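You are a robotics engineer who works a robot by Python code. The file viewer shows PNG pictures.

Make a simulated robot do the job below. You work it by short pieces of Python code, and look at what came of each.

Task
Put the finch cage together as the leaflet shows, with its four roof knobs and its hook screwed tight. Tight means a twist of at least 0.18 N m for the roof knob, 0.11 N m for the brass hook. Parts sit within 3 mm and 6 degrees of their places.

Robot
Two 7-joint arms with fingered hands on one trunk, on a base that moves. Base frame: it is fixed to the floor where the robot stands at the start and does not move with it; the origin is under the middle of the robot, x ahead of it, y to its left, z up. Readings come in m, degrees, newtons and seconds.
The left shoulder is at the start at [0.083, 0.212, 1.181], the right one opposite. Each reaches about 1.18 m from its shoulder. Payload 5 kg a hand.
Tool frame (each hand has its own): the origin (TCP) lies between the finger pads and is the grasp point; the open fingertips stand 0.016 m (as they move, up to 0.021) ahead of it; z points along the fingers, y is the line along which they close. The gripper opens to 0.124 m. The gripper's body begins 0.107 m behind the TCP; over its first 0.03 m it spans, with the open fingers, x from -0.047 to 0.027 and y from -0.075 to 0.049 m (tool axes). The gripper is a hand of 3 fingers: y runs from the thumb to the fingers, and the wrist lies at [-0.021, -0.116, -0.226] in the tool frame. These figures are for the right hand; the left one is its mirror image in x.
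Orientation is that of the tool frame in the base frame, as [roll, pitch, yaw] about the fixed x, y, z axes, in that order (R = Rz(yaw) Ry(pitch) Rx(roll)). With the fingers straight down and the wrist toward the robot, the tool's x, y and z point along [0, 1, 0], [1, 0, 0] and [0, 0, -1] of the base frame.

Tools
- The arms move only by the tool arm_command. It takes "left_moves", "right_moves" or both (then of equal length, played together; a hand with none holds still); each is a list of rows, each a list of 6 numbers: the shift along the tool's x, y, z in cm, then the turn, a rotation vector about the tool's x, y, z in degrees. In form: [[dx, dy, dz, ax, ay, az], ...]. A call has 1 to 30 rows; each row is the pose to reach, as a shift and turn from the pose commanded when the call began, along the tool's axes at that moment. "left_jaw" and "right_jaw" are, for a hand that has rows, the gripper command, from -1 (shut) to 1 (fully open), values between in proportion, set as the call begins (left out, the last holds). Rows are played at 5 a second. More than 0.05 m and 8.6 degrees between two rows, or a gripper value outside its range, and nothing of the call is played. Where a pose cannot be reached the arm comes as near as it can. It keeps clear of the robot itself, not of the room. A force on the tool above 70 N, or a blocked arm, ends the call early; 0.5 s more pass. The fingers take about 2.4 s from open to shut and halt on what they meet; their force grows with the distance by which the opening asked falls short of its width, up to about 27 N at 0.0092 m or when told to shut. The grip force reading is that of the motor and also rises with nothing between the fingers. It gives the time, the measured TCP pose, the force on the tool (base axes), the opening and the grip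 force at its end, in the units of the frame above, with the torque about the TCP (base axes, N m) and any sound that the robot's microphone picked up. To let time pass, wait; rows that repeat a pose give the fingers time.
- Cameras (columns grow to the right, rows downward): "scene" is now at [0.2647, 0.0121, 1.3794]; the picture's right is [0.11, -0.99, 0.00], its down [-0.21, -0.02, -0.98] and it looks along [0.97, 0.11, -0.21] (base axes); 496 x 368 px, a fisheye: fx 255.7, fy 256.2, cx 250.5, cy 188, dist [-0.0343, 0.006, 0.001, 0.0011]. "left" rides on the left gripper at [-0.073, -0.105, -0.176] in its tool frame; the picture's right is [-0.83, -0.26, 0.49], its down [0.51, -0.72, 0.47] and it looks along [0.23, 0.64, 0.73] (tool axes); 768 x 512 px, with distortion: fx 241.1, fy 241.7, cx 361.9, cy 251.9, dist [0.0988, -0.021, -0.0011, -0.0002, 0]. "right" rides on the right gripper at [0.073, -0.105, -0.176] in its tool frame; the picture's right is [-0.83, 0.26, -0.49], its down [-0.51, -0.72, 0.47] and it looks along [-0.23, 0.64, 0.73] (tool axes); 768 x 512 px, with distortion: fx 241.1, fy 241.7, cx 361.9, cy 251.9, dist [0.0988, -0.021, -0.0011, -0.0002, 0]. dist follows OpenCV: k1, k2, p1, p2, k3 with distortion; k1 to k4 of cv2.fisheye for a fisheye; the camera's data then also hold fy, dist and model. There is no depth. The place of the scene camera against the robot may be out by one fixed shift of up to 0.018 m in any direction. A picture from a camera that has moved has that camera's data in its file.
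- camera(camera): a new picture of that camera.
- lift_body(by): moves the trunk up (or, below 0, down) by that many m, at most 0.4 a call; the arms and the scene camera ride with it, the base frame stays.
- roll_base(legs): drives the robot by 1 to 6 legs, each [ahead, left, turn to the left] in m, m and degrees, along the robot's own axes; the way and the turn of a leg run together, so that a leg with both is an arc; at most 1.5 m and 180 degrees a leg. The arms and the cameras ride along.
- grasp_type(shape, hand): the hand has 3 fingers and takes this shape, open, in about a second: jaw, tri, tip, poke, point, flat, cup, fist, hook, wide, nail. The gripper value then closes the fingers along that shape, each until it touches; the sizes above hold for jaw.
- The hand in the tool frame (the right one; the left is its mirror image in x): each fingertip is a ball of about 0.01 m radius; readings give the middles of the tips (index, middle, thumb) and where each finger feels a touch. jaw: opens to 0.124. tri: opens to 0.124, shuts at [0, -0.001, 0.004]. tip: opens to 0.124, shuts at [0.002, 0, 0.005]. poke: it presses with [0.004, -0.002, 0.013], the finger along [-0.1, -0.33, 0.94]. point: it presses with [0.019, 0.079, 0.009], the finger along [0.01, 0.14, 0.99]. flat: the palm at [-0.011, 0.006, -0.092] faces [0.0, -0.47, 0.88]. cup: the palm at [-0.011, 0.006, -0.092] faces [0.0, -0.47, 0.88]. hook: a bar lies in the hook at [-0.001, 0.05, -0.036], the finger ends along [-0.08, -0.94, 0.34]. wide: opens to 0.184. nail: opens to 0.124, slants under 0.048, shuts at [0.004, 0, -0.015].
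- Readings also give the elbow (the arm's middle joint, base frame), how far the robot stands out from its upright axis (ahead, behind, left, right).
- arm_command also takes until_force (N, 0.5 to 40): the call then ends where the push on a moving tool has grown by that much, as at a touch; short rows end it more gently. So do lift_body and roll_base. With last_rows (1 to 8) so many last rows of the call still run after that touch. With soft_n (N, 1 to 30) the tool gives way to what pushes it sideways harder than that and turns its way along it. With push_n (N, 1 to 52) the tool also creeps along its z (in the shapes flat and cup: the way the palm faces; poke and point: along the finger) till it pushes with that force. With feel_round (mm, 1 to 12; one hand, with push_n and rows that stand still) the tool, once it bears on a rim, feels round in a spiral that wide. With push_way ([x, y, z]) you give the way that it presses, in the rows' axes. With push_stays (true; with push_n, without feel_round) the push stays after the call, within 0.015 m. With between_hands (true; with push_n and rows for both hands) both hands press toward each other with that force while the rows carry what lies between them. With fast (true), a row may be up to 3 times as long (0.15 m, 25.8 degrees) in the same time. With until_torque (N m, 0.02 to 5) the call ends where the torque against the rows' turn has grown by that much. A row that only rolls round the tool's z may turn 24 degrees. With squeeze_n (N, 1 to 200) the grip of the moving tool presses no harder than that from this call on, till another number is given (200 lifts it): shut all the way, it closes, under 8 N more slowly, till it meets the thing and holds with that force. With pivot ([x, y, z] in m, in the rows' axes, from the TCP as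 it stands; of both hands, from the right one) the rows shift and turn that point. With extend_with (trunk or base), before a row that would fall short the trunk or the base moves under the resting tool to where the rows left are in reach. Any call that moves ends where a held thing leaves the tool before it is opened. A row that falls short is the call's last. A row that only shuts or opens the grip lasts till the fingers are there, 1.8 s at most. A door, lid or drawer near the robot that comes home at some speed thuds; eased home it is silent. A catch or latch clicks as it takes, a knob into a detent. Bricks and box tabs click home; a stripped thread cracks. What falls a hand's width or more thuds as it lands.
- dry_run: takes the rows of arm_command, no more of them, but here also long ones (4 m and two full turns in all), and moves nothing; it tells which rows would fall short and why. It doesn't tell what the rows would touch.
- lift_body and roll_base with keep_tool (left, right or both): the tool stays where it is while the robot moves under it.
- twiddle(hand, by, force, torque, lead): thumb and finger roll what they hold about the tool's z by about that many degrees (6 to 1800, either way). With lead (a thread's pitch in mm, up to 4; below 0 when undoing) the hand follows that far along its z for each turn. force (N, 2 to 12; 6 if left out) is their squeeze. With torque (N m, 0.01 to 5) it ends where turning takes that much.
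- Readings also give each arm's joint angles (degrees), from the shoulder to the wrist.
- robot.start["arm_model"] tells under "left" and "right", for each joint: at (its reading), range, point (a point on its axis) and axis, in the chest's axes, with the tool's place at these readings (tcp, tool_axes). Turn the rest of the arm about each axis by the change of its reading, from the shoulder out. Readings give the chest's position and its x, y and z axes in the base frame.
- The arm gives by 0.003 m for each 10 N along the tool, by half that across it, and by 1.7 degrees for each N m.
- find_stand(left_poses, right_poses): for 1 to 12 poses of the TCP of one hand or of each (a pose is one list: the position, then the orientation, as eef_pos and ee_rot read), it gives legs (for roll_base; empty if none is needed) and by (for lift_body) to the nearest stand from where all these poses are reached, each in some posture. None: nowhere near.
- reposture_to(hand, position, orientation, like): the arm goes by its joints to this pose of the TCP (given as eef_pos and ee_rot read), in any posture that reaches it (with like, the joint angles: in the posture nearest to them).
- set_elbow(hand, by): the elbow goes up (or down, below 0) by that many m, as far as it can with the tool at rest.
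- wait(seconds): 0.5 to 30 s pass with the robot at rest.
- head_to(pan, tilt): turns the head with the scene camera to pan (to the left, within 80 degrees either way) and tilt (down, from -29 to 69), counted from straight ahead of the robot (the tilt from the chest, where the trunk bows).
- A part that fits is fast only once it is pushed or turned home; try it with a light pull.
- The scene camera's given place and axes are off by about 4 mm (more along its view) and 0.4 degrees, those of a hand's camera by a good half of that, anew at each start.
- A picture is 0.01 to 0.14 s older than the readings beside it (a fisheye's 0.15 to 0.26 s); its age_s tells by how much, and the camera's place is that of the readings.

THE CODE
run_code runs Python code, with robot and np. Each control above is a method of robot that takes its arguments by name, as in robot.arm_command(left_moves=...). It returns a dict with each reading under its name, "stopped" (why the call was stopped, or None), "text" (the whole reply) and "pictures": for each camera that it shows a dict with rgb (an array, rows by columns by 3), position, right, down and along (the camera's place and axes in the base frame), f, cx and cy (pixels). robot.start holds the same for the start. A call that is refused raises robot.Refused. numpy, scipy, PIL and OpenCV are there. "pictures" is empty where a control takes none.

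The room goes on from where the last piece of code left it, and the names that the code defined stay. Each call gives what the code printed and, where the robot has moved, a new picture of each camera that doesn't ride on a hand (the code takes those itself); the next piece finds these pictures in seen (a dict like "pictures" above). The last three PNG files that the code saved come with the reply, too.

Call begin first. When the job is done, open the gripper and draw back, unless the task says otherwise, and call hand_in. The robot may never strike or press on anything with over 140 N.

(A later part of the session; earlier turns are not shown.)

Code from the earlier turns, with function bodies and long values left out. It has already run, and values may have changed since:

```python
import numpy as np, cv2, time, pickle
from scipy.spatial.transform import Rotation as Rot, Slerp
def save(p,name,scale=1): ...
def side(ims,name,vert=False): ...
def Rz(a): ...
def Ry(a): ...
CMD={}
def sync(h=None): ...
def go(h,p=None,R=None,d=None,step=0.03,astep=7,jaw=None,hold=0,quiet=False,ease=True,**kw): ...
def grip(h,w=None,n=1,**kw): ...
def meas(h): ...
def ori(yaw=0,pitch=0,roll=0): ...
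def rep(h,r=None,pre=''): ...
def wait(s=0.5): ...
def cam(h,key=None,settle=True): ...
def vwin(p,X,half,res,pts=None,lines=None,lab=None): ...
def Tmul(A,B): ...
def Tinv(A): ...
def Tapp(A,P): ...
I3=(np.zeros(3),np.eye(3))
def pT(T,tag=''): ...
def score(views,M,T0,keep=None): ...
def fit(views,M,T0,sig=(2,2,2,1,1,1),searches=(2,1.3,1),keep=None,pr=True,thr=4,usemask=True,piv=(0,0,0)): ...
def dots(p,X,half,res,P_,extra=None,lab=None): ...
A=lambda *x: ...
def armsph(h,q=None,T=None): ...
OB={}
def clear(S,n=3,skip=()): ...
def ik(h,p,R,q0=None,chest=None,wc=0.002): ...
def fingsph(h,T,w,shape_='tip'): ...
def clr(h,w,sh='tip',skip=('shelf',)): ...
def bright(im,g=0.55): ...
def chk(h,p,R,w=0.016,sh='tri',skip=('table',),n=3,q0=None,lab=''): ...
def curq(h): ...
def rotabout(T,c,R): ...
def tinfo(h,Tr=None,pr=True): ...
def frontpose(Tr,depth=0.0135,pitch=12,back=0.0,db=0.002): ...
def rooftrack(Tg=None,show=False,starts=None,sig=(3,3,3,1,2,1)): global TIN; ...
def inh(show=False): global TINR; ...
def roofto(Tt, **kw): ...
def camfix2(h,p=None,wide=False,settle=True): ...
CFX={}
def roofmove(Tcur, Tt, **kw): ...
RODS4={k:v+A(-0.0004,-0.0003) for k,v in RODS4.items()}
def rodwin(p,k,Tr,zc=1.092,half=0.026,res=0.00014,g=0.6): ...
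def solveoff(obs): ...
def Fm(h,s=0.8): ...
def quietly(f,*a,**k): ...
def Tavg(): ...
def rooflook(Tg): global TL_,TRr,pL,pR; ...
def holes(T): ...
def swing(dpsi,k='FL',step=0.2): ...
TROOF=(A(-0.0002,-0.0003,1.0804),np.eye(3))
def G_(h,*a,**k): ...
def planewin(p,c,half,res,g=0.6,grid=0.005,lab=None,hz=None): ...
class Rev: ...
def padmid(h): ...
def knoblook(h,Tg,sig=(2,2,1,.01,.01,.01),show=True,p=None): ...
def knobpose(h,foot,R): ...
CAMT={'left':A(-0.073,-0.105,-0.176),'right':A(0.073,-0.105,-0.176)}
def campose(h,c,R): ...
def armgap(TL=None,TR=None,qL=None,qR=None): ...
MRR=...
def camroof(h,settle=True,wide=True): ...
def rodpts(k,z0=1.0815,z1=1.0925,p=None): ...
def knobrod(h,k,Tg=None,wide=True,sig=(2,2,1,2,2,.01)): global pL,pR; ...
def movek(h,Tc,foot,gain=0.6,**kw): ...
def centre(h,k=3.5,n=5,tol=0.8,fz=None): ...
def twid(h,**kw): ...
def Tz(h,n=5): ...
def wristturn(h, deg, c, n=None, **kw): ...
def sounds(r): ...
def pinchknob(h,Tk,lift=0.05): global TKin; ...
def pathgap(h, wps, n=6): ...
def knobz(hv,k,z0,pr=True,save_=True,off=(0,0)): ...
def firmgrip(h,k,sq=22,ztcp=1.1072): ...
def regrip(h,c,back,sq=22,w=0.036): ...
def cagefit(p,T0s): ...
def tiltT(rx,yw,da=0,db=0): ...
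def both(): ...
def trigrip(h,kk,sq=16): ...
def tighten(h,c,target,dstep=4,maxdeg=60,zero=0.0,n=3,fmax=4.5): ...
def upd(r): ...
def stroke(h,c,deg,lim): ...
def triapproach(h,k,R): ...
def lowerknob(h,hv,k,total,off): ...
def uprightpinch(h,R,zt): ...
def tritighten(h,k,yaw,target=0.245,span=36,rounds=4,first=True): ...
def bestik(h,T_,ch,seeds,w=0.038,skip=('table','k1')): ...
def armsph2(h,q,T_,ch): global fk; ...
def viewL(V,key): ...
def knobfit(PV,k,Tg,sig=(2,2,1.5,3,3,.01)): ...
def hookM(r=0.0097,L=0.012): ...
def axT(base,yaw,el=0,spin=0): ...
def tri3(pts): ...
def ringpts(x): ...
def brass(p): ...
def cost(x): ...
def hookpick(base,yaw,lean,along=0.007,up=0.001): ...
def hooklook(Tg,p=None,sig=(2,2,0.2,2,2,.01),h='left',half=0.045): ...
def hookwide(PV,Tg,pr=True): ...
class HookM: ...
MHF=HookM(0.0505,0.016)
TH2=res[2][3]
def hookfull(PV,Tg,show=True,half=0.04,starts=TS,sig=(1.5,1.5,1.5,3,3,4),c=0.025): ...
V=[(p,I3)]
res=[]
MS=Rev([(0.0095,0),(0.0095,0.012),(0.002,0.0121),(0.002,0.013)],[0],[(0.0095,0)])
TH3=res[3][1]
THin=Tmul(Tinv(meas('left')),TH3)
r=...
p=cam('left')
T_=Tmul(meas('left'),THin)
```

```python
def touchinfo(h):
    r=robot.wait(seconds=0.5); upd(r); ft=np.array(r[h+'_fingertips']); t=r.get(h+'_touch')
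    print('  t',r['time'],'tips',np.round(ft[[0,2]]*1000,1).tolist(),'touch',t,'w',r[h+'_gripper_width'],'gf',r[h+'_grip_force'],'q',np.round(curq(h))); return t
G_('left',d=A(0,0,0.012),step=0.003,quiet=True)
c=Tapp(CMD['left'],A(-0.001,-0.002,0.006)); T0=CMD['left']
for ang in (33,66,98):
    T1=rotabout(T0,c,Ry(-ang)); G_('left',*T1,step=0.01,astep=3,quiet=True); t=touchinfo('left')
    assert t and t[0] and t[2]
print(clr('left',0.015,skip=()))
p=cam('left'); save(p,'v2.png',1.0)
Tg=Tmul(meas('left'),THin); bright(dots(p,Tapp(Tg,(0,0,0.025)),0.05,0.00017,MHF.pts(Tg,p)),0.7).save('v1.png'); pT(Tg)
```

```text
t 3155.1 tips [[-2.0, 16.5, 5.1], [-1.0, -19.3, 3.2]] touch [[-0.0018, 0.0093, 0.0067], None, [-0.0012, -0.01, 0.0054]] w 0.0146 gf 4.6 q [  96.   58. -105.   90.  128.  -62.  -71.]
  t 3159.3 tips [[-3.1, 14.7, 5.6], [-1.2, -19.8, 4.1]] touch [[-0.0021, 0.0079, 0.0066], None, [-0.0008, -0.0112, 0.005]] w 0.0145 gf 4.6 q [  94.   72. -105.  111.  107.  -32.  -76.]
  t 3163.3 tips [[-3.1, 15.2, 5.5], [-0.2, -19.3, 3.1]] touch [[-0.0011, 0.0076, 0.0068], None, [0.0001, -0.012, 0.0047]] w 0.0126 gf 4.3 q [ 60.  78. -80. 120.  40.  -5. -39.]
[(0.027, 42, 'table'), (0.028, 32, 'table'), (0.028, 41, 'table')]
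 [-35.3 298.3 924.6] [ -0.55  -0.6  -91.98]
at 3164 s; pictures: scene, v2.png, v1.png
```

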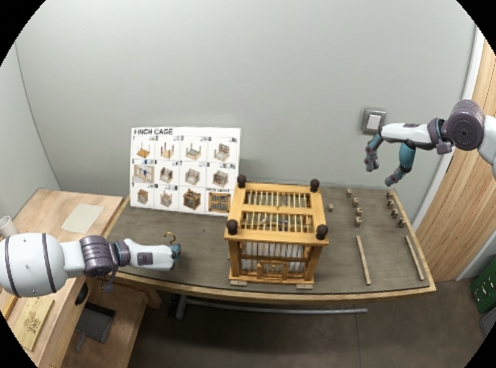

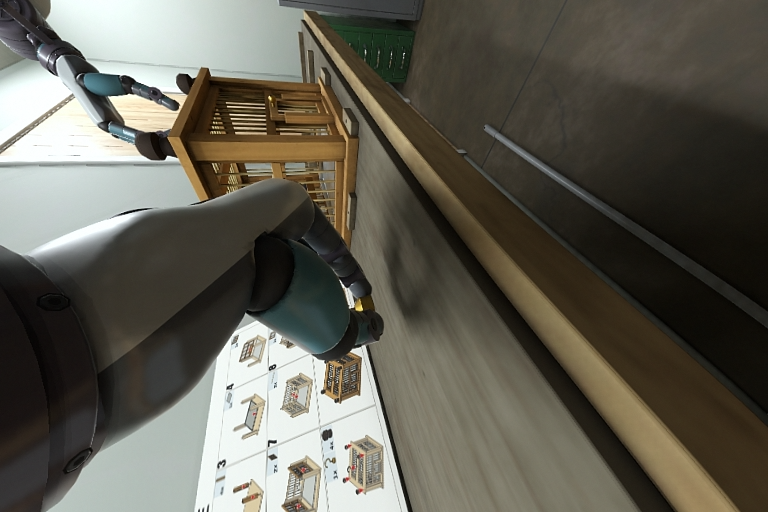

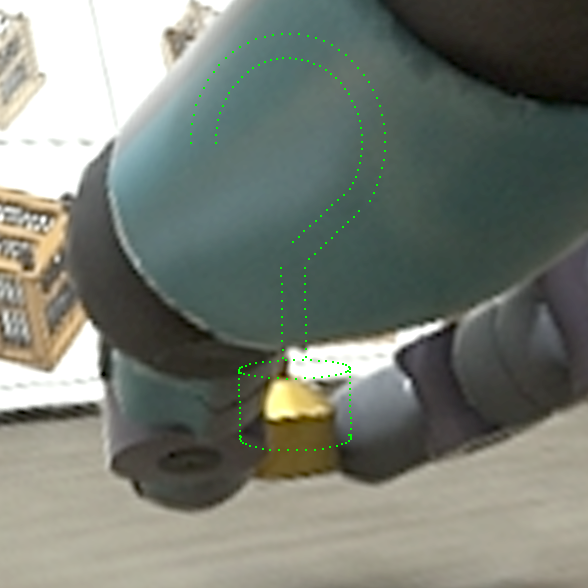

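```python
import inspect,time
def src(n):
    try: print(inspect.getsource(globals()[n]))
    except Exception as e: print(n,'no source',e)
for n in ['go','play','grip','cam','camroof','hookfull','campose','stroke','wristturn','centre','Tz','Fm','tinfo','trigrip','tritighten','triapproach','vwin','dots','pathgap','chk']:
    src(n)
print(OB.keys() if isinstance(OB,dict) else type(OB))
```

```text
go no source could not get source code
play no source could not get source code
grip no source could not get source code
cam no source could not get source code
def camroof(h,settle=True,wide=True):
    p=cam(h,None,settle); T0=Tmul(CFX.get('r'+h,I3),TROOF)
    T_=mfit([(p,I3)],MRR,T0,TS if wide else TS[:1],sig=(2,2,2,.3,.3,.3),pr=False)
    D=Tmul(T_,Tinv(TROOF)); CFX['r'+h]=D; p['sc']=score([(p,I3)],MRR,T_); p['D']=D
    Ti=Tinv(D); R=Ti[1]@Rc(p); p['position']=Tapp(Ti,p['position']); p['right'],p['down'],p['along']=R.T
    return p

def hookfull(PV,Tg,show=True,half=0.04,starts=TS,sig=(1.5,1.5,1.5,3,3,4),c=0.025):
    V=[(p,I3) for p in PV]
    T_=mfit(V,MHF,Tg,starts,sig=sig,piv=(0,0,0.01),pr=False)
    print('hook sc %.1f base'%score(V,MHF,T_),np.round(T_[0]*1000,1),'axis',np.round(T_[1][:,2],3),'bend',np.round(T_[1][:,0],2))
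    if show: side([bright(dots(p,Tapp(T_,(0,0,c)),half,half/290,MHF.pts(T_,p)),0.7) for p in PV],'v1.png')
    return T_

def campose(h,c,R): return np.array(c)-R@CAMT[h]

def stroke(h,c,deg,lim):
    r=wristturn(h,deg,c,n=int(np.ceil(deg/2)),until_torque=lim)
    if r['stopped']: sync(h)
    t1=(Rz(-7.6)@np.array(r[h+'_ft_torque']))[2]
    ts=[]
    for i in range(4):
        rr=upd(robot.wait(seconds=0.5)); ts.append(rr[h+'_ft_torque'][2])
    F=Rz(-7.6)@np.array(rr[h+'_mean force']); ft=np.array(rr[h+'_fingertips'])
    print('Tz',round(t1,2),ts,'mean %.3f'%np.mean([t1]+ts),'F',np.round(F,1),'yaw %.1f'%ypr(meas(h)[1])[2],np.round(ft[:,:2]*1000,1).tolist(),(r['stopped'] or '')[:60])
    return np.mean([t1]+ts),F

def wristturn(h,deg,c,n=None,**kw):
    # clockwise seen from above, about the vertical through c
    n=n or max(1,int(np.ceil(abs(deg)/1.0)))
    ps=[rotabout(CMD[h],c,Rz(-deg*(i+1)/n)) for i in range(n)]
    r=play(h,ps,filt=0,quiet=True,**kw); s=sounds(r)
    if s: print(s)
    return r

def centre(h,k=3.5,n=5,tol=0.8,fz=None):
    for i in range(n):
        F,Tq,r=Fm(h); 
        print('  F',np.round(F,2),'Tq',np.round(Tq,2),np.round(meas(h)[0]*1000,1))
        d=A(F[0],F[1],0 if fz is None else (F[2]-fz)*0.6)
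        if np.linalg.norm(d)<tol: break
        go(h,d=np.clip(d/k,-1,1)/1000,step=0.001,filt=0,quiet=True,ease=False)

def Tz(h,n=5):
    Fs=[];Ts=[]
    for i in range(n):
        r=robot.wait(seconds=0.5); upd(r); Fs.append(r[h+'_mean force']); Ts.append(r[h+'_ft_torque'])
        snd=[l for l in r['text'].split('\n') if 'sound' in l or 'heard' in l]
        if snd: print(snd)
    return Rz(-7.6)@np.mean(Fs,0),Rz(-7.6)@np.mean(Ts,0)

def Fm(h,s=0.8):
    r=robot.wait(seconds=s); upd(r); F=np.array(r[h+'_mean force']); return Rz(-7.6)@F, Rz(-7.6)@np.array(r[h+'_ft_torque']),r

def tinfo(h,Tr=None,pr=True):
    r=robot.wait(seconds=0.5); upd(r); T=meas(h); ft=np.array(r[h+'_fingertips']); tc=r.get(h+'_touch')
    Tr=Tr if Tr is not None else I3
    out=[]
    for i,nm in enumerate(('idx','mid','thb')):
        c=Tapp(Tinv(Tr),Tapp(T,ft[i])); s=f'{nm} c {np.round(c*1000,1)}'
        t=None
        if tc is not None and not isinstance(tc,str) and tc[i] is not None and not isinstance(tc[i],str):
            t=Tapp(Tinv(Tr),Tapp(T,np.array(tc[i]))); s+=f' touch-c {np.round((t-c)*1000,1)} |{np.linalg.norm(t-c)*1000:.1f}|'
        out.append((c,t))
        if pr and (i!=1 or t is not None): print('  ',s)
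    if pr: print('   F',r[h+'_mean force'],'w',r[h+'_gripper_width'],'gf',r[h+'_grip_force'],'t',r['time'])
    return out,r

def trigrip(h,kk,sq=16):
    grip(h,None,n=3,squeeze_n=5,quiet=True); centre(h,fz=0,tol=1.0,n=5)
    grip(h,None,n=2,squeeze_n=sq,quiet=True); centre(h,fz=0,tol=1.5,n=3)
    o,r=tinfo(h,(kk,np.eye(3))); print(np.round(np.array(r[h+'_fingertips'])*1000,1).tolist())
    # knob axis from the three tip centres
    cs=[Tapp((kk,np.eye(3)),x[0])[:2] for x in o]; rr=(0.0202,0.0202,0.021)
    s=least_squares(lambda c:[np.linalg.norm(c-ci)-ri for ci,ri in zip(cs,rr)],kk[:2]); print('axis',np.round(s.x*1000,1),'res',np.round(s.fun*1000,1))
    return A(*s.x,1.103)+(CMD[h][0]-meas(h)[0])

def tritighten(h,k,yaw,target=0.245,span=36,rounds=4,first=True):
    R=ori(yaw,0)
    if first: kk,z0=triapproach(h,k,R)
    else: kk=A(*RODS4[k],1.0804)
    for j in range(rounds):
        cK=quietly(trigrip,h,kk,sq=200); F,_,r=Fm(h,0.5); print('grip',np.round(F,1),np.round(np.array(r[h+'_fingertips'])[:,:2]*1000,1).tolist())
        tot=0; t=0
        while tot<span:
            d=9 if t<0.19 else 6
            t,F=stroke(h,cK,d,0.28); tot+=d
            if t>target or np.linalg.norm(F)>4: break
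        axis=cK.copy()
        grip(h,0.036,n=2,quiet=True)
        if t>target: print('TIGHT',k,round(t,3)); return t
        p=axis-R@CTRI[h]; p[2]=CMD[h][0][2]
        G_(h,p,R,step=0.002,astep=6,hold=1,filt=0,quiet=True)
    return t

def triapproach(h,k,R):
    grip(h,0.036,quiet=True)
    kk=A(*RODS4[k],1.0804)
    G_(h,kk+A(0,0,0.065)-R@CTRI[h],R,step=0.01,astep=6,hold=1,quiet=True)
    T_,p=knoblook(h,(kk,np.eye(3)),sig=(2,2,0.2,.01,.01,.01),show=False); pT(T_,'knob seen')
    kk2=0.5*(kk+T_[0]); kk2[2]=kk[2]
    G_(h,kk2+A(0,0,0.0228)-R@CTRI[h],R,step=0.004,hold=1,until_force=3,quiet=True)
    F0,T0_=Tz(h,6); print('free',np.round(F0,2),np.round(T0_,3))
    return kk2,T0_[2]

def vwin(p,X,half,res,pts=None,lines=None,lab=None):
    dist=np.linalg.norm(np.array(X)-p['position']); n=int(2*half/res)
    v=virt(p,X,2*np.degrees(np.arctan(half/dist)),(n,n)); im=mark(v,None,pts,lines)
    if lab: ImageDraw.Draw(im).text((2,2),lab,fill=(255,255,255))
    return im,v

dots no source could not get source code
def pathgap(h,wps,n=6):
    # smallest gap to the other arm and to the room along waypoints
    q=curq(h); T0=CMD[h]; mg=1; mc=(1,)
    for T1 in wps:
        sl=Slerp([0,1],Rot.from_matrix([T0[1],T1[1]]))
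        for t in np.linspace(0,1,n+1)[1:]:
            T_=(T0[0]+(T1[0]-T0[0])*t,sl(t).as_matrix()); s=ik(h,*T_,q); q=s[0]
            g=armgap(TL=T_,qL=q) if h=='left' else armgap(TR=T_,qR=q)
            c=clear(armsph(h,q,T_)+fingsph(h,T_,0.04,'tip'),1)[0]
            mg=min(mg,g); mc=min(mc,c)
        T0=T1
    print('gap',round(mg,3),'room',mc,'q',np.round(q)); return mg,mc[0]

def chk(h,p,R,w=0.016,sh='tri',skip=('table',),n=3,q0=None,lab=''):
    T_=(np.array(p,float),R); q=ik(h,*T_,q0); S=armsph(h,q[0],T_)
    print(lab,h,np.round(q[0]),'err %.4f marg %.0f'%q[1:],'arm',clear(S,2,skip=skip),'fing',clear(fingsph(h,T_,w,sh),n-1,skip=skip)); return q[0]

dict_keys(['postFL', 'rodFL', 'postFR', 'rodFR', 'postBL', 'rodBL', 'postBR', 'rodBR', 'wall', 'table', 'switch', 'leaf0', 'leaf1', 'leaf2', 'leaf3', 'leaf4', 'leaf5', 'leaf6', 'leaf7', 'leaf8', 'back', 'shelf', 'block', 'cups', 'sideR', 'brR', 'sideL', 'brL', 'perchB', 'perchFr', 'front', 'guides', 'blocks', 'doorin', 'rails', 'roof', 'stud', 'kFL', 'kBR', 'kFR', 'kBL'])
at 3164 s; pictures: none, as the robot has not moved
```

```python
o,r=tinfo('left')
RL=CMD['left'][1]; p0=CMD['left'][0].copy()
print(np.round(curq('left')))
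for yaw in (0,-15,-30):
    R2=Rz(yaw)@RL
    wps=[(A(p0[0],p0[1],1.15),RL),(A(-0.02,0.15,1.15),R2),(A(-0.006,0,1.14),R2),(A(-0.006,0,1.10),R2)]
    pathgap('left',wps)
    q=curq('left'); T0=CMD['left']; qs=[]
    for T1 in wps:
        for t in (0.25,0.5,0.75,1):
            T_=(T0[0]+(T1[0]-T0[0])*t,T1[1]); s=ik('left',*T_,q); q=s[0]
        qs.append(np.round(q)); T0=T1
    print(yaw,np.array(qs))
print(RODS4)
```

```text
idx c [-39.  283.  927.3] touch-c [ 1.9  7.7 -0.4] |8.0|
   thb c [-39.4 318.5 929.1] touch-c [ 0.5 -9.3 -0.7] |9.3|
   F [0.07, 0.11, -0.26] w 0.0128 gf 4.6 t 3164.8
[ 60.  78. -80. 120.  40.  -5. -39.]
gap 0.179 room (0.005, 42, 'roof') q [ 65.  44. -63. 130.  32. -54. -25.]
0 [[ 38.  85. -31. 131.  83. -27. -66.]
 [ 62.  64. -52. 134.  53. -43. -38.]
 [ 72.  45. -65. 131.  36. -55. -23.]
 [ 65.  44. -63. 130.  32. -54. -25.]]
gap 0.189 room (0.005, 42, 'roof') q [ 62.  46. -57. 126.  56. -45. -53.]
-15 [[ 38.  85. -31. 131.  83. -27. -66.]
 [ 52.  62. -38. 128.  81. -44. -72.]
 [ 68.  47. -58. 127.  58. -46. -50.]
 [ 62.  46. -57. 126.  56. -45. -53.]]
gap 0.196 room (0.005, 42, 'roof') q [ 60.  45. -51. 119.  82. -48. -83.]
-30 [[ 38.  85. -31. 131.  83. -27. -66.]
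 [ 45.  52. -23. 121.  98. -62. -96.]
 [ 64.  45. -50. 120.  84. -49. -80.]
 [ 60.  45. -51. 119.  82. -48. -83.]]
{'FL': array([-0.0854,  0.0997]), 'FR': array([-0.0854, -0.1003]), 'BL': array([0.0846, 0.0997]), 'BR': array([ 0.0846, -0.1003])}
at 3168 s; pictures: scene
```

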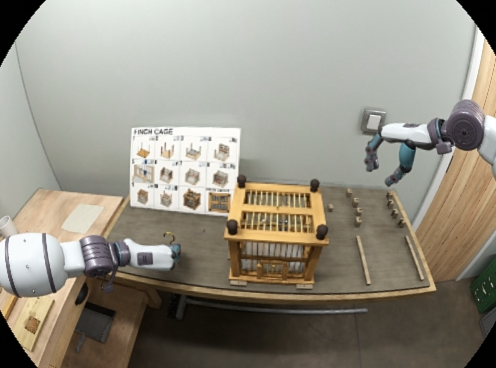

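```python
p0=CMD['left'][0].copy()
G_('left',A(p0[0],p0[1],1.03),RL,step=0.008)
o,r=tinfo('left'); print(np.round(curq('left')))
G_('left',A(p0[0],p0[1]-0.02,1.15),RL,step=0.008)
o,r=tinfo('left'); print(np.round(curq('left')))
```

```text
L t=3172 p=[-0.0406  0.2985  1.0281] o=[ 54.   -0.4 -89.7] F=[-0.2  0.9 -1.2] T=[-0.06  0.01 -0.03] w=0.0125 g=4.6 elb=[-0.53  0.69  1.32] |left_touch: [[-0.0011, 0.008, 0.0065], None, [-0.0018, -0.0106, 0.0045]]
   idx c [ -37.8  283.  1022.5] touch-c [1.4 6.3 0.5] |6.5|
   thb c [ -38.3  317.4 1024.9] touch-c [ 1.4 -8.4 -1.1] |8.6|
   F [0.26, -0.5, -0.29] w 0.0125 gf 3.9 t 3172.3
[ 84.  83. -95. 126.  63. -10. -54.]
L t=3177 p=[-0.0414  0.2786  1.1508] o=[ 54.   -0.5 -89.6] F=[ 0.   0.3 -0.2] T=[-0.01  0.   -0.01] w=0.0125 g=4.8 elb=[-0.54  0.69  1.34] |left_touch: [[-0.002, 0.0085, 0.0073], None, [-0.0013, -0.0102, 0.0046]]
   idx c [ -38.8  263.5 1144.9] touch-c [1.6 7.9 0.6] |8.1|
   thb c [ -39.4  299.2 1147.1] touch-c [ 1.9 -9.  -0.5] |9.2|
   F [0.01, -0.17, -0.06] w 0.0124 gf 3.9 t 3177.4
[ 92.  85. -87. 132.  76. -23. -57.]
at 3178 s; pictures: scene
```

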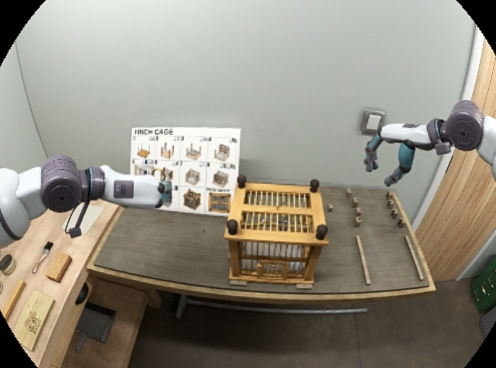

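```python
G_('left',A(-0.01,0.15,1.15),RL,step=0.01)
G_('left',A(-0.006,0.0,1.135),RL,step=0.01,hold=1)
o,r=tinfo('left'); print(np.round(curq('left')))
for cp,R in [((-0.10,-0.125,1.205),ori(65,42)),((0.0,-0.15,1.17),ori(90,60)),((0.02,-0.13,1.2),ori(100,45)),((0.10,-0.06,1.2),ori(120,40))]:
    p=campose('right',cp,R); print(cp,np.round(p,3)); 
    try:
        q=chk('right',p,R,w=0.036); print('  gap',armgap(TR=(p,R),qR=q))
    except Exception as e: print(e)
```

```text
L t=3181 p=[-0.011   0.1492  1.1501] o=[ 53.9  -0.5 -89.8] F=[-0.5  0.2 -0.5] T=[-0.02 -0.02  0.01] w=0.0124 g=4.8 elb=[-0.41  0.65  1.31] |left_touch: [[-0.0017, 0.0083, 0.0066], None, [-0.0012, -0.0112, 0.0055]]
L t=3185 p=[-0.0065 -0.0005  1.1346] o=[ 53.9  -0.5 -89.8] F=[-0.3  0.1 -1. ] T=[-0.    0.04  0.02] w=0.0124 g=4.4 elb=[-0.28  0.54  1.26] |left_touch: [[-0.0023, 0.0076, 0.0069], None, [-0.0011, -0.0107, 0.005]]
   idx c [  -3.8  -15.7 1129. ] touch-c [ 1.8  7.  -0.3] |7.2|
   thb c [  -4.4   20.1 1131.2] touch-c [ 1.  -9.1 -0.7] |9.2|
   F [0.07, 0.12, 0.08] w 0.0124 gf 4.4 t 3185.9
[ 87.  48. -82. 130.  32. -48. -10.]
(-0.1, -0.125, 1.205) [0.049 0.022 1.144]
 right [ 61.  44. -51. 109.  91. -30. -26.] err 0.0000 marg 35 arm [(0.071, 8, 'kFR'), (0.083, 11, 'kBR')] fing [(0.032, 9, 'roof'), (0.033, 8, 'roof')]
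  gap 0.004567434341407248
(0.0, -0.15, 1.17) [0.073 0.055 1.173]
 right [ 51.  14. -17.  85. 112. -71. -63.] err 0.0000 marg 37 arm [(0.048, 1, 'kBR'), (0.051, 14, 'roof')] fing [(0.041, 9, 'kBL'), (0.046, 8, 'kBL')]
  gap 0.053394688557451844
(0.02, -0.13, 1.2) [0.057 0.078 1.15 ]
 right [ 61.  19. -33.  82. 114. -75. -62.] err 0.0003 marg 40 arm [(0.056, 13, 'kBR'), (0.06, 14, 'kBR')] fing [(0.018, 9, 'kBL'), (0.024, 8, 'kBL')]
  gap 0.045395071243444905
(0.1, -0.06, 1.2) [0.066 0.144 1.133]
 right [ 76.  10. -48.  59. 124. -90. -77.] err 0.0001 marg 25 arm [(0.01, 15, 'kBR'), (0.013, 14, 'kBR')] fing [(-0.012, 6, 'kBL'), (-0.011, 7, 'kBL')]
  gap 0.05089343068311711
at 3186 s; pictures: scene
```

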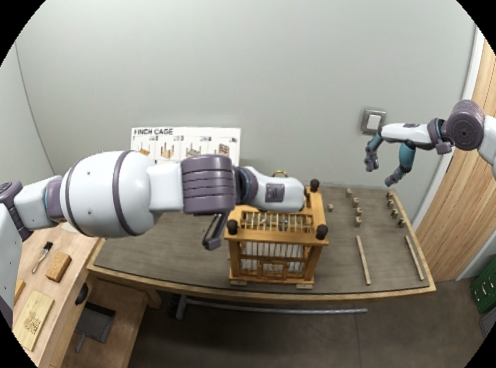

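```python
CFX.pop('rleft',None); CFX.pop('rright',None)
pl=cam('left'); pr_=cam('right')
print(np.round(pl['position'],3),np.round(pr_['position'],3))
save(pl,'l.png'); save(pr_,'r.png')
X=A(0,0,1.115)
side([bright(vwin(pl,X,0.06,0.0002)[0],0.7),bright(vwin(pr_,X,0.06,0.0002)[0],0.7)],'v1.png')
```

```text
[-0.188  0.102  1.177] [-0.125 -0.266  1.353]
at 3187 s; pictures: scene, l.png, r.png, v1.png
```

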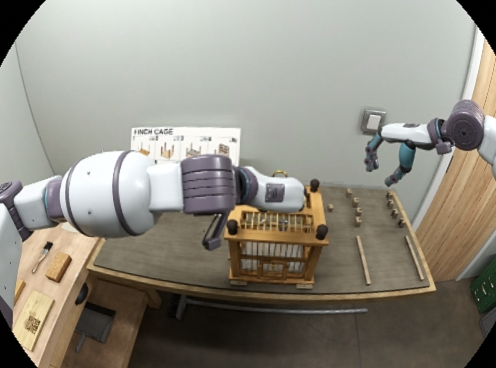

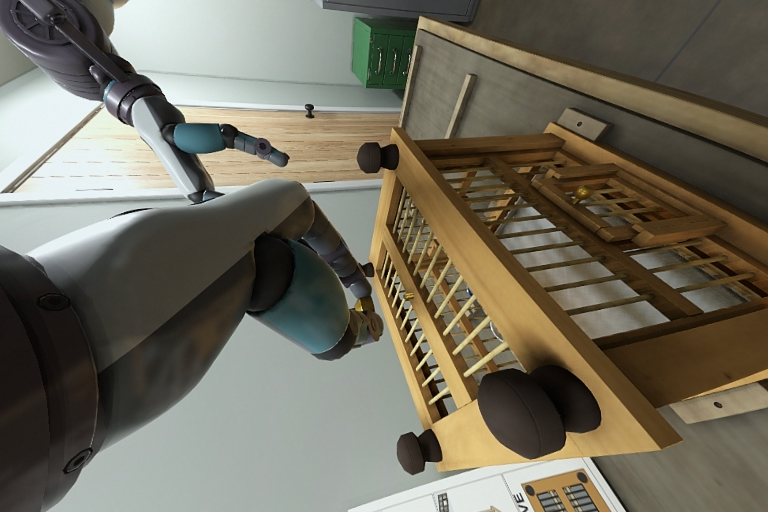

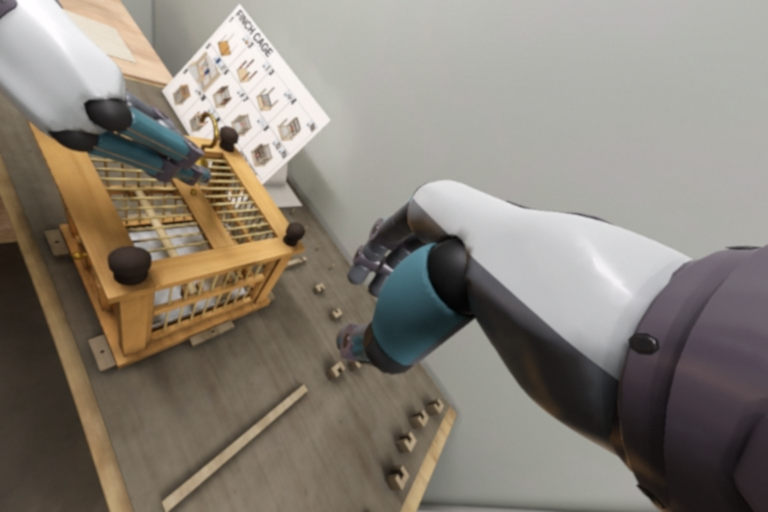

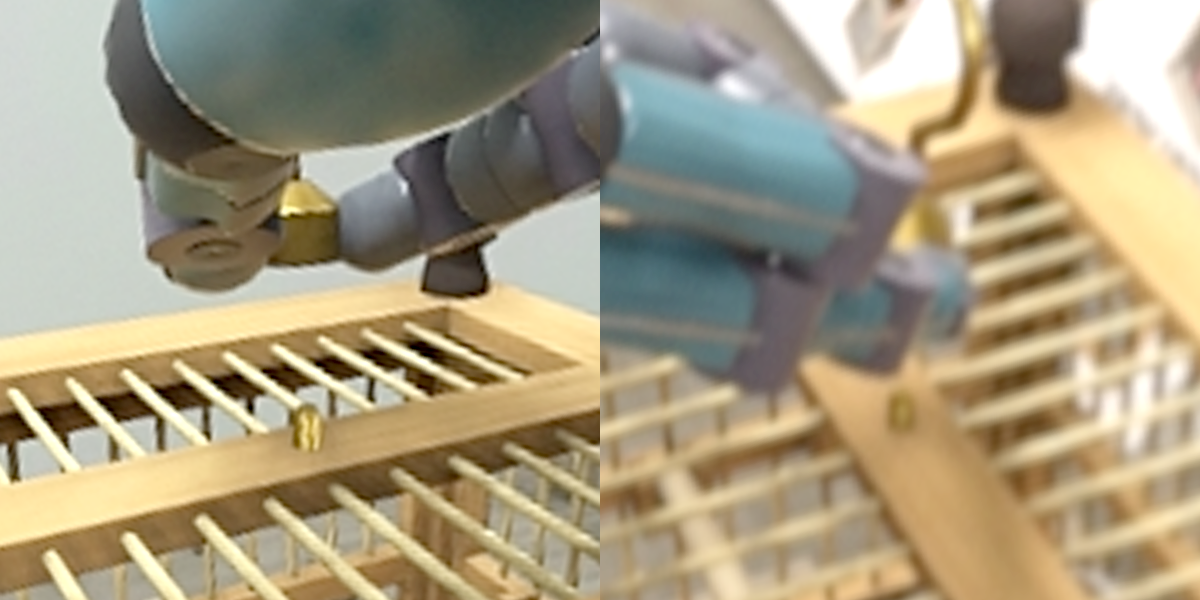

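```python
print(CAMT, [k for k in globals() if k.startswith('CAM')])
camR=np.array([[-0.83,0.26,-0.49],[-0.51,-0.72,0.47],[-0.23,0.64,0.73]]).T
X=A(0,0,1.11)
res=[]
q0=curq('right')
for ca in (0.03,0.06,0.09):
  for cb in (-0.13,-0.16):
    for cz in (1.15,1.18):
      for yaw in (45,60,75,90):
        for pit in (45,60,75):
            R=ori(yaw,pit); p=campose('right',(ca,cb,cz),R)
            v=camR.T@(R.T@(X-A(ca,cb,cz))); 
            u=362+241*v[0]/v[2]; w=252+241*v[1]/v[2]
            if v[2]<0 or not (130<u<330 and 100<w<400): continue
            s=ik('right',p,R,q0)
            if s[1]>0.002 or s[2]<15: continue
            T_=(p,R); c=clear(armsph('right',s[0],T_)+fingsph('right',T_,0.036,'tri'),1)[0]
            g=armgap(TR=T_,qR=s[0])
            res.append((min(c[0],g),ca,cb,cz,yaw,pit,round(u),round(w),c,round(g,3),np.round(s[0]).tolist()))
res.sort(key=lambda x:-x[0])
for x in res[:25]: print(x)
```

```text
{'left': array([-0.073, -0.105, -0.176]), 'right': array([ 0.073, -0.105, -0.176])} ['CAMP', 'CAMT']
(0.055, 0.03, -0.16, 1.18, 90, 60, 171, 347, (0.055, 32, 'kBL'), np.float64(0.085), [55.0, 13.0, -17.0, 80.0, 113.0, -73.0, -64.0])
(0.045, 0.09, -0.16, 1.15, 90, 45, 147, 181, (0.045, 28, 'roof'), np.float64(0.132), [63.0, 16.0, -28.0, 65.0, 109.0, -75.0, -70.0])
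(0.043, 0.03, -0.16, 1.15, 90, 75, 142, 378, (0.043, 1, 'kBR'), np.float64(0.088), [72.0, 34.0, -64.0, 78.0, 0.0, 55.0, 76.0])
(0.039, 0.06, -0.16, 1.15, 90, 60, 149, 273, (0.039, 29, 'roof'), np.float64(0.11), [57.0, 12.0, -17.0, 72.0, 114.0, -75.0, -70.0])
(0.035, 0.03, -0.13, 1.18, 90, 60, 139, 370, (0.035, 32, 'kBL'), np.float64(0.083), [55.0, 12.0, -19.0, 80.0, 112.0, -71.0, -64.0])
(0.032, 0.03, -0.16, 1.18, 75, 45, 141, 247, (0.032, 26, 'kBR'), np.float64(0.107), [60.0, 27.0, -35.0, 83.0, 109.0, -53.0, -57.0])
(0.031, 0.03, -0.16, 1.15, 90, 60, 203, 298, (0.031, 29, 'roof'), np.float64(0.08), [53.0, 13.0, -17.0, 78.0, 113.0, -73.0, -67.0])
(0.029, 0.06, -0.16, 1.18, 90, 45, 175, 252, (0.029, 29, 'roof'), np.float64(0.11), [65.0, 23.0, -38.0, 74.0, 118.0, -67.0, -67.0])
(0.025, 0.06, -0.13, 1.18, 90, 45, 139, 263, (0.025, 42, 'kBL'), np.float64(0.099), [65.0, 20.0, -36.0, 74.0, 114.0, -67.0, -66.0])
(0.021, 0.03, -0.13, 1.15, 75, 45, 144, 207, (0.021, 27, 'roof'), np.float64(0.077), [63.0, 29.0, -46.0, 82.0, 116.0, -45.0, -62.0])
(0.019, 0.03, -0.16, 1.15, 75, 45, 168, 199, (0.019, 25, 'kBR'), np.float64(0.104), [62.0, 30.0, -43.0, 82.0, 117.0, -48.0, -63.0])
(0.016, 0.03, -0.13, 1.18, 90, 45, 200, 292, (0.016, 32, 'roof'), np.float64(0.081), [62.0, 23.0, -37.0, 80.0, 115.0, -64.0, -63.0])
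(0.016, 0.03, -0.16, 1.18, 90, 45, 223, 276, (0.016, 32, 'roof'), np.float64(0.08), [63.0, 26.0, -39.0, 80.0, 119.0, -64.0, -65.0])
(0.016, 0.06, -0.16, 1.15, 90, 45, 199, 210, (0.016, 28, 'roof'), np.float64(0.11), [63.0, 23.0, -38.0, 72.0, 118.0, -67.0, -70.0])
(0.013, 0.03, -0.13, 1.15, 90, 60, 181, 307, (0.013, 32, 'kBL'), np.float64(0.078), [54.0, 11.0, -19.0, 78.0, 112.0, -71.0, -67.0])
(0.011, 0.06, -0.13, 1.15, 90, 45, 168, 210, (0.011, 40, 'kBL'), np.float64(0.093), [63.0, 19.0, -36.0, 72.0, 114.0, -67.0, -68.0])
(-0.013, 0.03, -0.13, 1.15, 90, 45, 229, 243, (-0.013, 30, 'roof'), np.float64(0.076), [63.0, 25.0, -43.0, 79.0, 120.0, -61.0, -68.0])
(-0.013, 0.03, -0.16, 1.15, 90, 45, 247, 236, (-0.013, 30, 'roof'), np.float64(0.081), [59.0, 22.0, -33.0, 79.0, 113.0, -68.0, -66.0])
at 3188 s; pictures: scene
```

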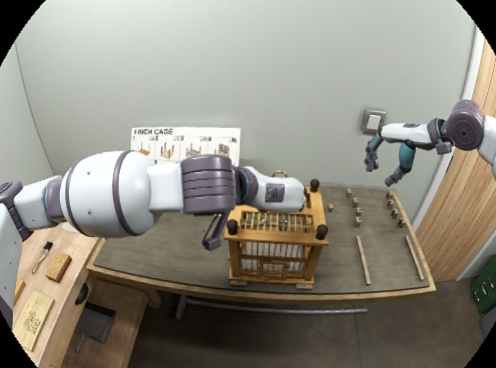

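```python
R=ori(90,55); pv=campose('right',(0.075,-0.16,1.165),R); print(np.round(pv,3))
wps=[(A(0.12,-0.17,1.22),ori(70,35)),(A(pv[0],-0.05,1.19),R),(pv,R)]
g,c=pathgap('right',wps)
if g>0.04 and c>0.03:
    for w in wps: G_('right',*w,step=0.02,astep=5)
    print(np.round(curq('right')))
    pr_=cam('right'); save(pr_,'r.png')
    side([bright(vwin(pr_,A(0,0,1.13),0.07,0.0002)[0],0.7)],'v1.png')
```

```text
[0.148 0.044 1.15 ]
gap 0.123 room (0.048, 29, 'roof') q [ 60.  13. -21.  69. 112. -75. -69.]
R t=3191 p=[ 0.1209 -0.1704  1.2183] o=[  0.  -34.7  70.3] F=[ 0.4 -0.2  0.5] T=[ 0.01  0.03 -0.02] w=0.0367 g=0.2 elb=[-0.33 -0.59  1.29]
R t=3193 p=[ 0.1472 -0.0506  1.19  ] o=[  0.2 -54.9  89.8] F=[-0.5  0.7  0. ] T=[-0.01  0.    0.01] w=0.0367 g=0.2 elb=[-0.25 -0.45  1.16]
R t=3195 p=[0.148  0.0436 1.1494] o=[  0.2 -54.9  89.6] F=[ 0.3 -0.5 -0.4] T=[-0.02 -0.04 -0.02] w=0.0367 g=0.0 elb=[-0.23 -0.39  1.13]
[ 69.  26. -48.  69. 139. -61. -79.]
at 3196 s; pictures: scene, r.png, v1.png
```

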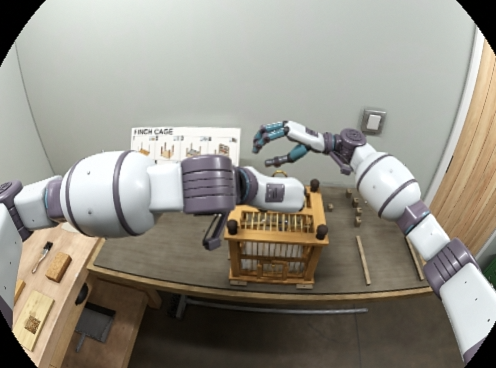

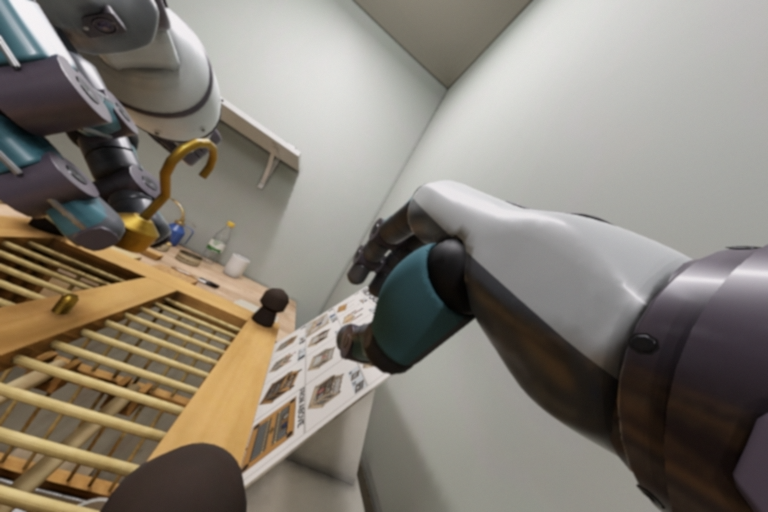

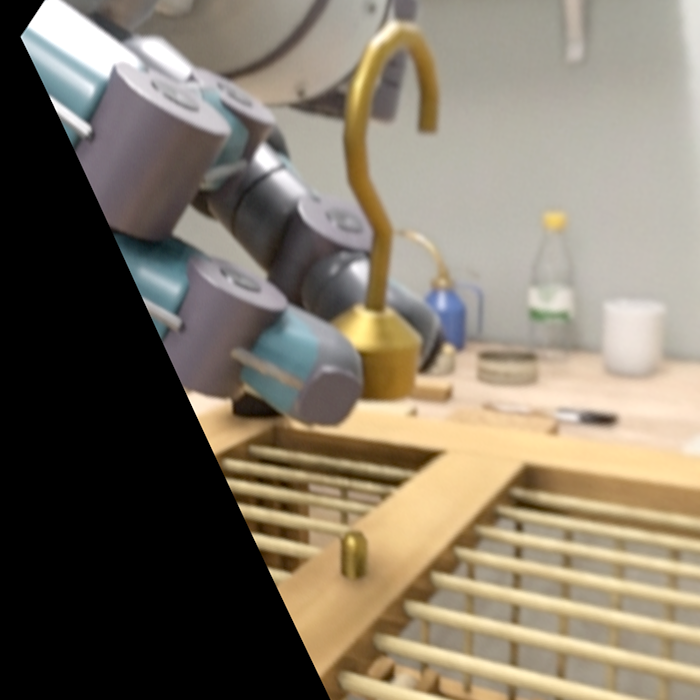

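```python
CFX.pop('rleft',None); CFX.pop('rright',None)
pl=camroof('left'); pr_=camroof('right')
print(pl['sc'],pr_['sc']); pT(pl['D'],'Dl'); pT(pr_['D'],'Dr')
Tg=Tmul(meas('left'),THin); Tg=(Tg[0]+A(0,0.002,-0.005),Tg[1]); pT(Tg,'guess')
TH=hookfull([pl,pr_],Tg,half=0.05,c=0.01)
side([bright(dots(p,A(0,0,1.085),0.05,0.05/290,MRR.pts(TROOF,p)),0.7) for p in (pl,pr_)],'v2.png')
r=robot.wait(seconds=0.5); upd(r)
print(np.round(np.array([Tapp(meas('left'),f) for f in r['left_fingertips']])*1000,1))
```

```text
7.5217066 6.78087
Dl [-0.9  1.8  2.2] [ 0.11  0.11 -0.13]
Dr [ 1.7 -2.9  1.4] [-0.13 -0.02 -0.18]
guess [   0.2    1.6 1121.2] [ -0.55  -0.6  -91.98]
hook sc 11.2 base [   0.2    2.  1119.3] axis [ 0.04  -0.064  0.997] bend [-0.02 -1.   -0.06]
[[  -3.5  -15.7 1128.9]
 [ -54.3    3.9 1184.3]
 [  -4.1   20.  1131.1]]
at 3198 s; pictures: scene, v1.png, v2.png
```

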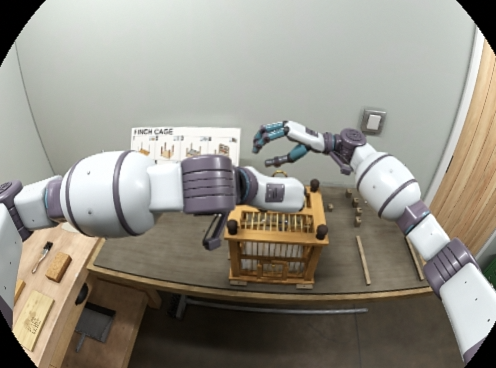

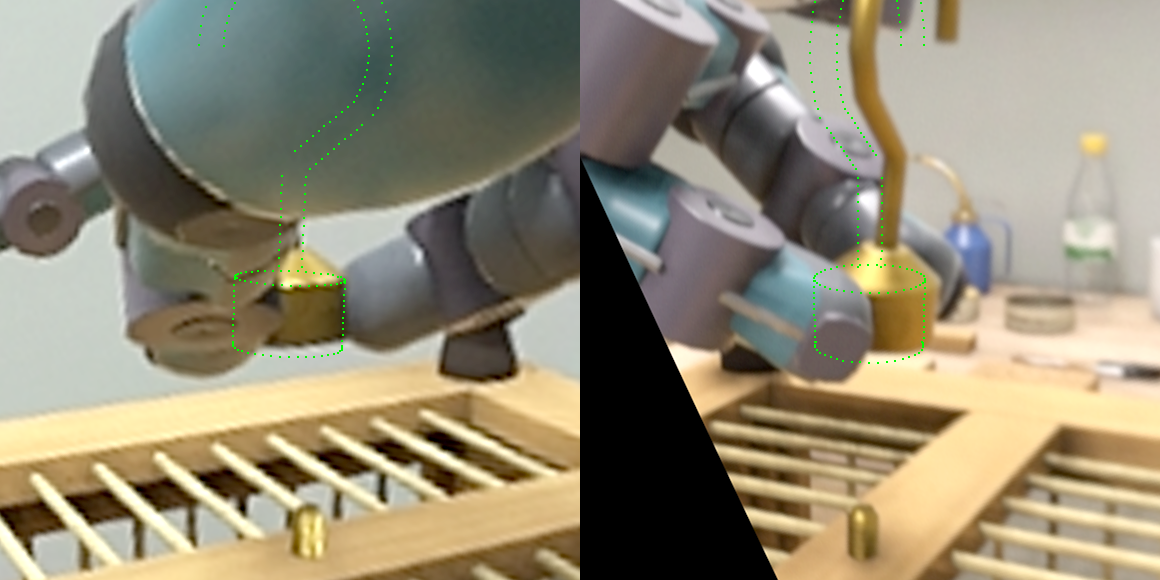

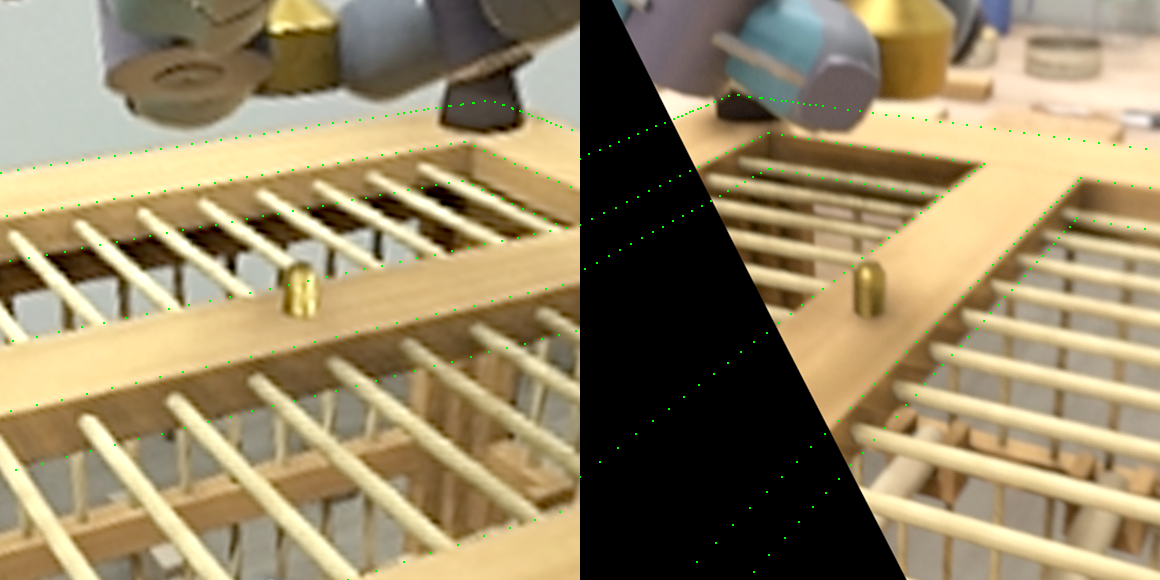

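```python
Tg2=(A(0.0025,0.0022,1.1205),Ry(3)@Tg[1])
TH=hookfull([pr_],Tg2,half=0.045,c=0.03,sig=(1.0,1.0,1.0,3,3,4))
side([bright(dots(p,Tapp(TH,(0,0,0.03)),0.045,0.045/350,MHF.pts(TH,p)),0.7) for p in (pl,pr_)],'v1.png')
```

```text
hook sc 6.1 base [   2.1    1.  1121.2] axis [0.111 0.005 0.994] bend [-0.01 -1.    0.01]
at 3198 s; pictures: v1.png
```

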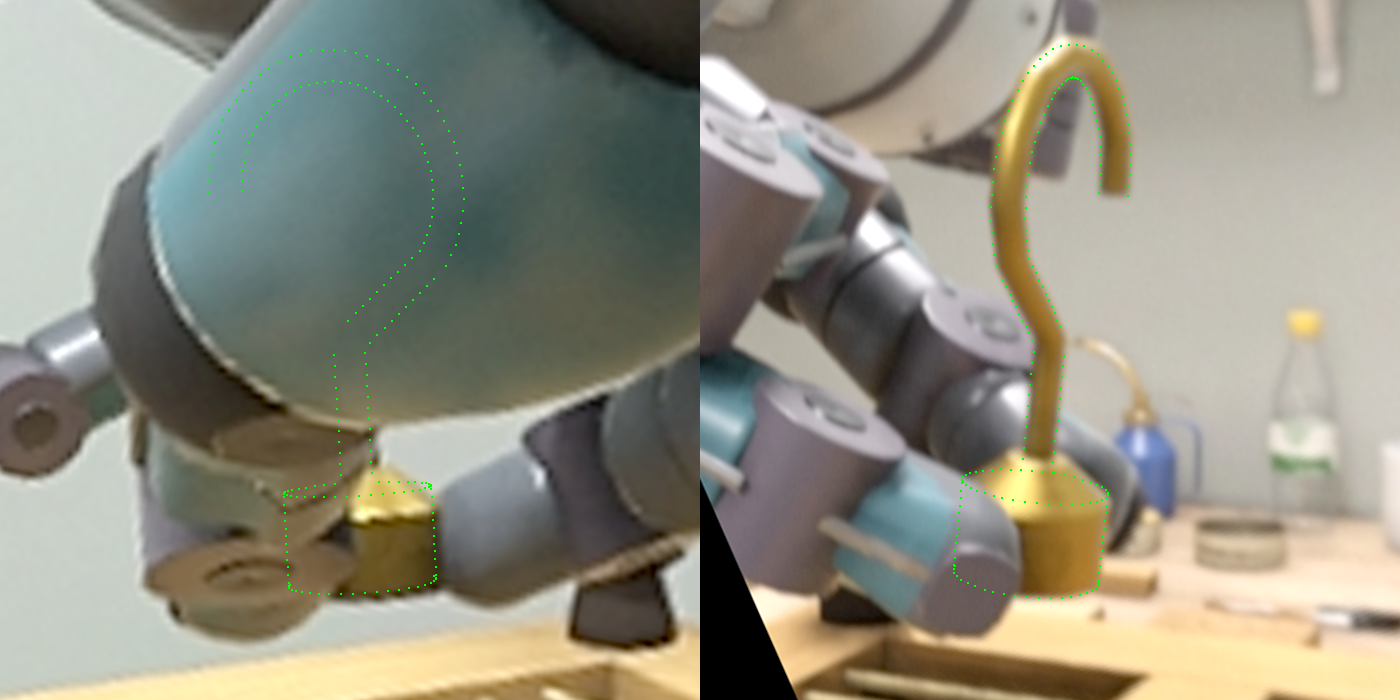

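```python
TH=(A(0.0020,0.0008,1.1208),Rot.from_rotvec(np.cross([0,0,1],[0.128,-0.035,0.99])).as_matrix()@Rz(-91))
THin=Tmul(Tinv(meas('left')),TH)
def upright(TH):
    ax=TH[1][:,2]; v=np.cross(ax,[0,0,1]); s=np.linalg.norm(v)
    return Rot.from_rotvec(v/s*np.arcsin(s)).as_matrix()
Ru=upright(TH); T1=rotabout(CMD['left'],TH[0],Ru)
for z in (1.10,1.084):
    d=A(0,0,z)-TH[0]
    chk('left',T1[0]+d,T1[1],w=0.016,sh='tip',n=5,q0=curq('left'),lab=str(z))
    print(np.round(np.array([Tapp((T1[0]+d,T1[1]),f) for f in r['left_fingertips']])*1000,1))
```

```text
1.1 left [ 64.  46. -65. 132.  21. -49. -21.] err 0.0001 marg 12 arm [(0.045, 11, 'kFL'), (0.053, 6, 'kFR')] fing [(0.013, 9, 'stud'), (0.013, 19, 'stud'), (0.017, 18, 'stud'), (0.018, 8, 'stud')]
[[  -6.6  -15.9 1108.2]
 [ -63.9    5.5 1156.1]
 [  -7.3   19.8 1109.1]]
1.084 left [ 65.  46. -68. 131.  19. -48. -19.] err 0.0001 marg 13 arm [(0.036, 11, 'kFL'), (0.041, 6, 'roof')] fing [(0.003, 9, 'roof'), (0.003, 9, 'stud'), (0.003, 19, 'roof'), (0.004, 18, 'roof')]
[[  -6.6  -15.9 1092.2]
 [ -63.9    5.5 1140.1]
 [  -7.3   19.8 1093.1]]
at 3199 s; pictures: scene
```

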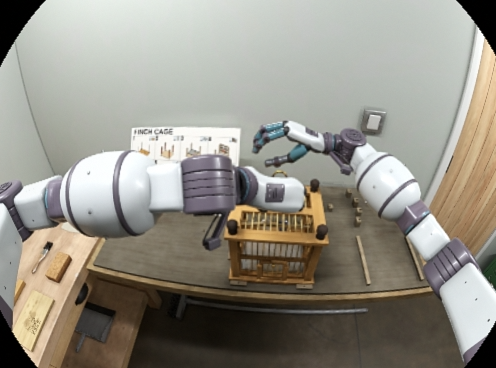

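```python
d=A(-0.0002,-0.0003,1.099)-TH[0]
G_('left',T1[0]+d,T1[1],step=0.004,astep=1.5,hold=1,until_force=3)
o,r=tinfo('left')
pl=camroof('left'); pr_=camroof('right'); print(pl['sc'],pr_['sc']); pT(pl['D'],'Dl'); pT(pr_['D'],'Dr')
Tg=Tmul(meas('left'),THin); pT(Tg,'pred')
TH=hookfull([pr_],Tg,show=False,sig=(1.0,1.0,1.0,3,3,4))
side([bright(dots(p,Tapp(TH,(0,0,0.025)),0.05,0.05/350,MHF.pts(TH,p)),0.7) for p in (pl,pr_)],'v1.png')
P1=(pl,pr_,meas('left'))
```

```text
L t=3200 p=[-0.0102  0.0008  1.1112] o=[ 61.2  -2.3 -90.2] F=[ 0.2  0.6 -0.6] T=[0.01 0.01 0.03] w=0.0115 g=5.0 elb=[-0.3   0.55  1.22] |left_touch: [[-0.0016, 0.0081, 0.0066], None, [-0.0009, -0.0108, 0.005]]
   idx c [  -7.   -14.6 1106.3] touch-c [ 1.8  7.1 -0.6] |7.3|
   thb c [  -7.6   21.1 1107.4] touch-c [ 1.3 -9.7  0.2] |9.8|
   F [0.16, -0.08, -0.27] w 0.0115 gf 4.4 t 3201.0
8.274032 5.946572
Dl [ 4.8 -2.1  1.5] [-0.07 -0.17 -0.67]
Dr [-1.3 -0.4  1.4] [ 0.03  0.13 -0.21]
pred [  -0.3    1.5 1098.6] [ -0.15   0.3  -91.4 ]
hook sc 5.4 base [  -0.4    1.8 1099.5] axis [ 0.004 -0.045  0.999] bend [-0.   -1.   -0.04]
at 3202 s; pictures: scene, v1.png
```

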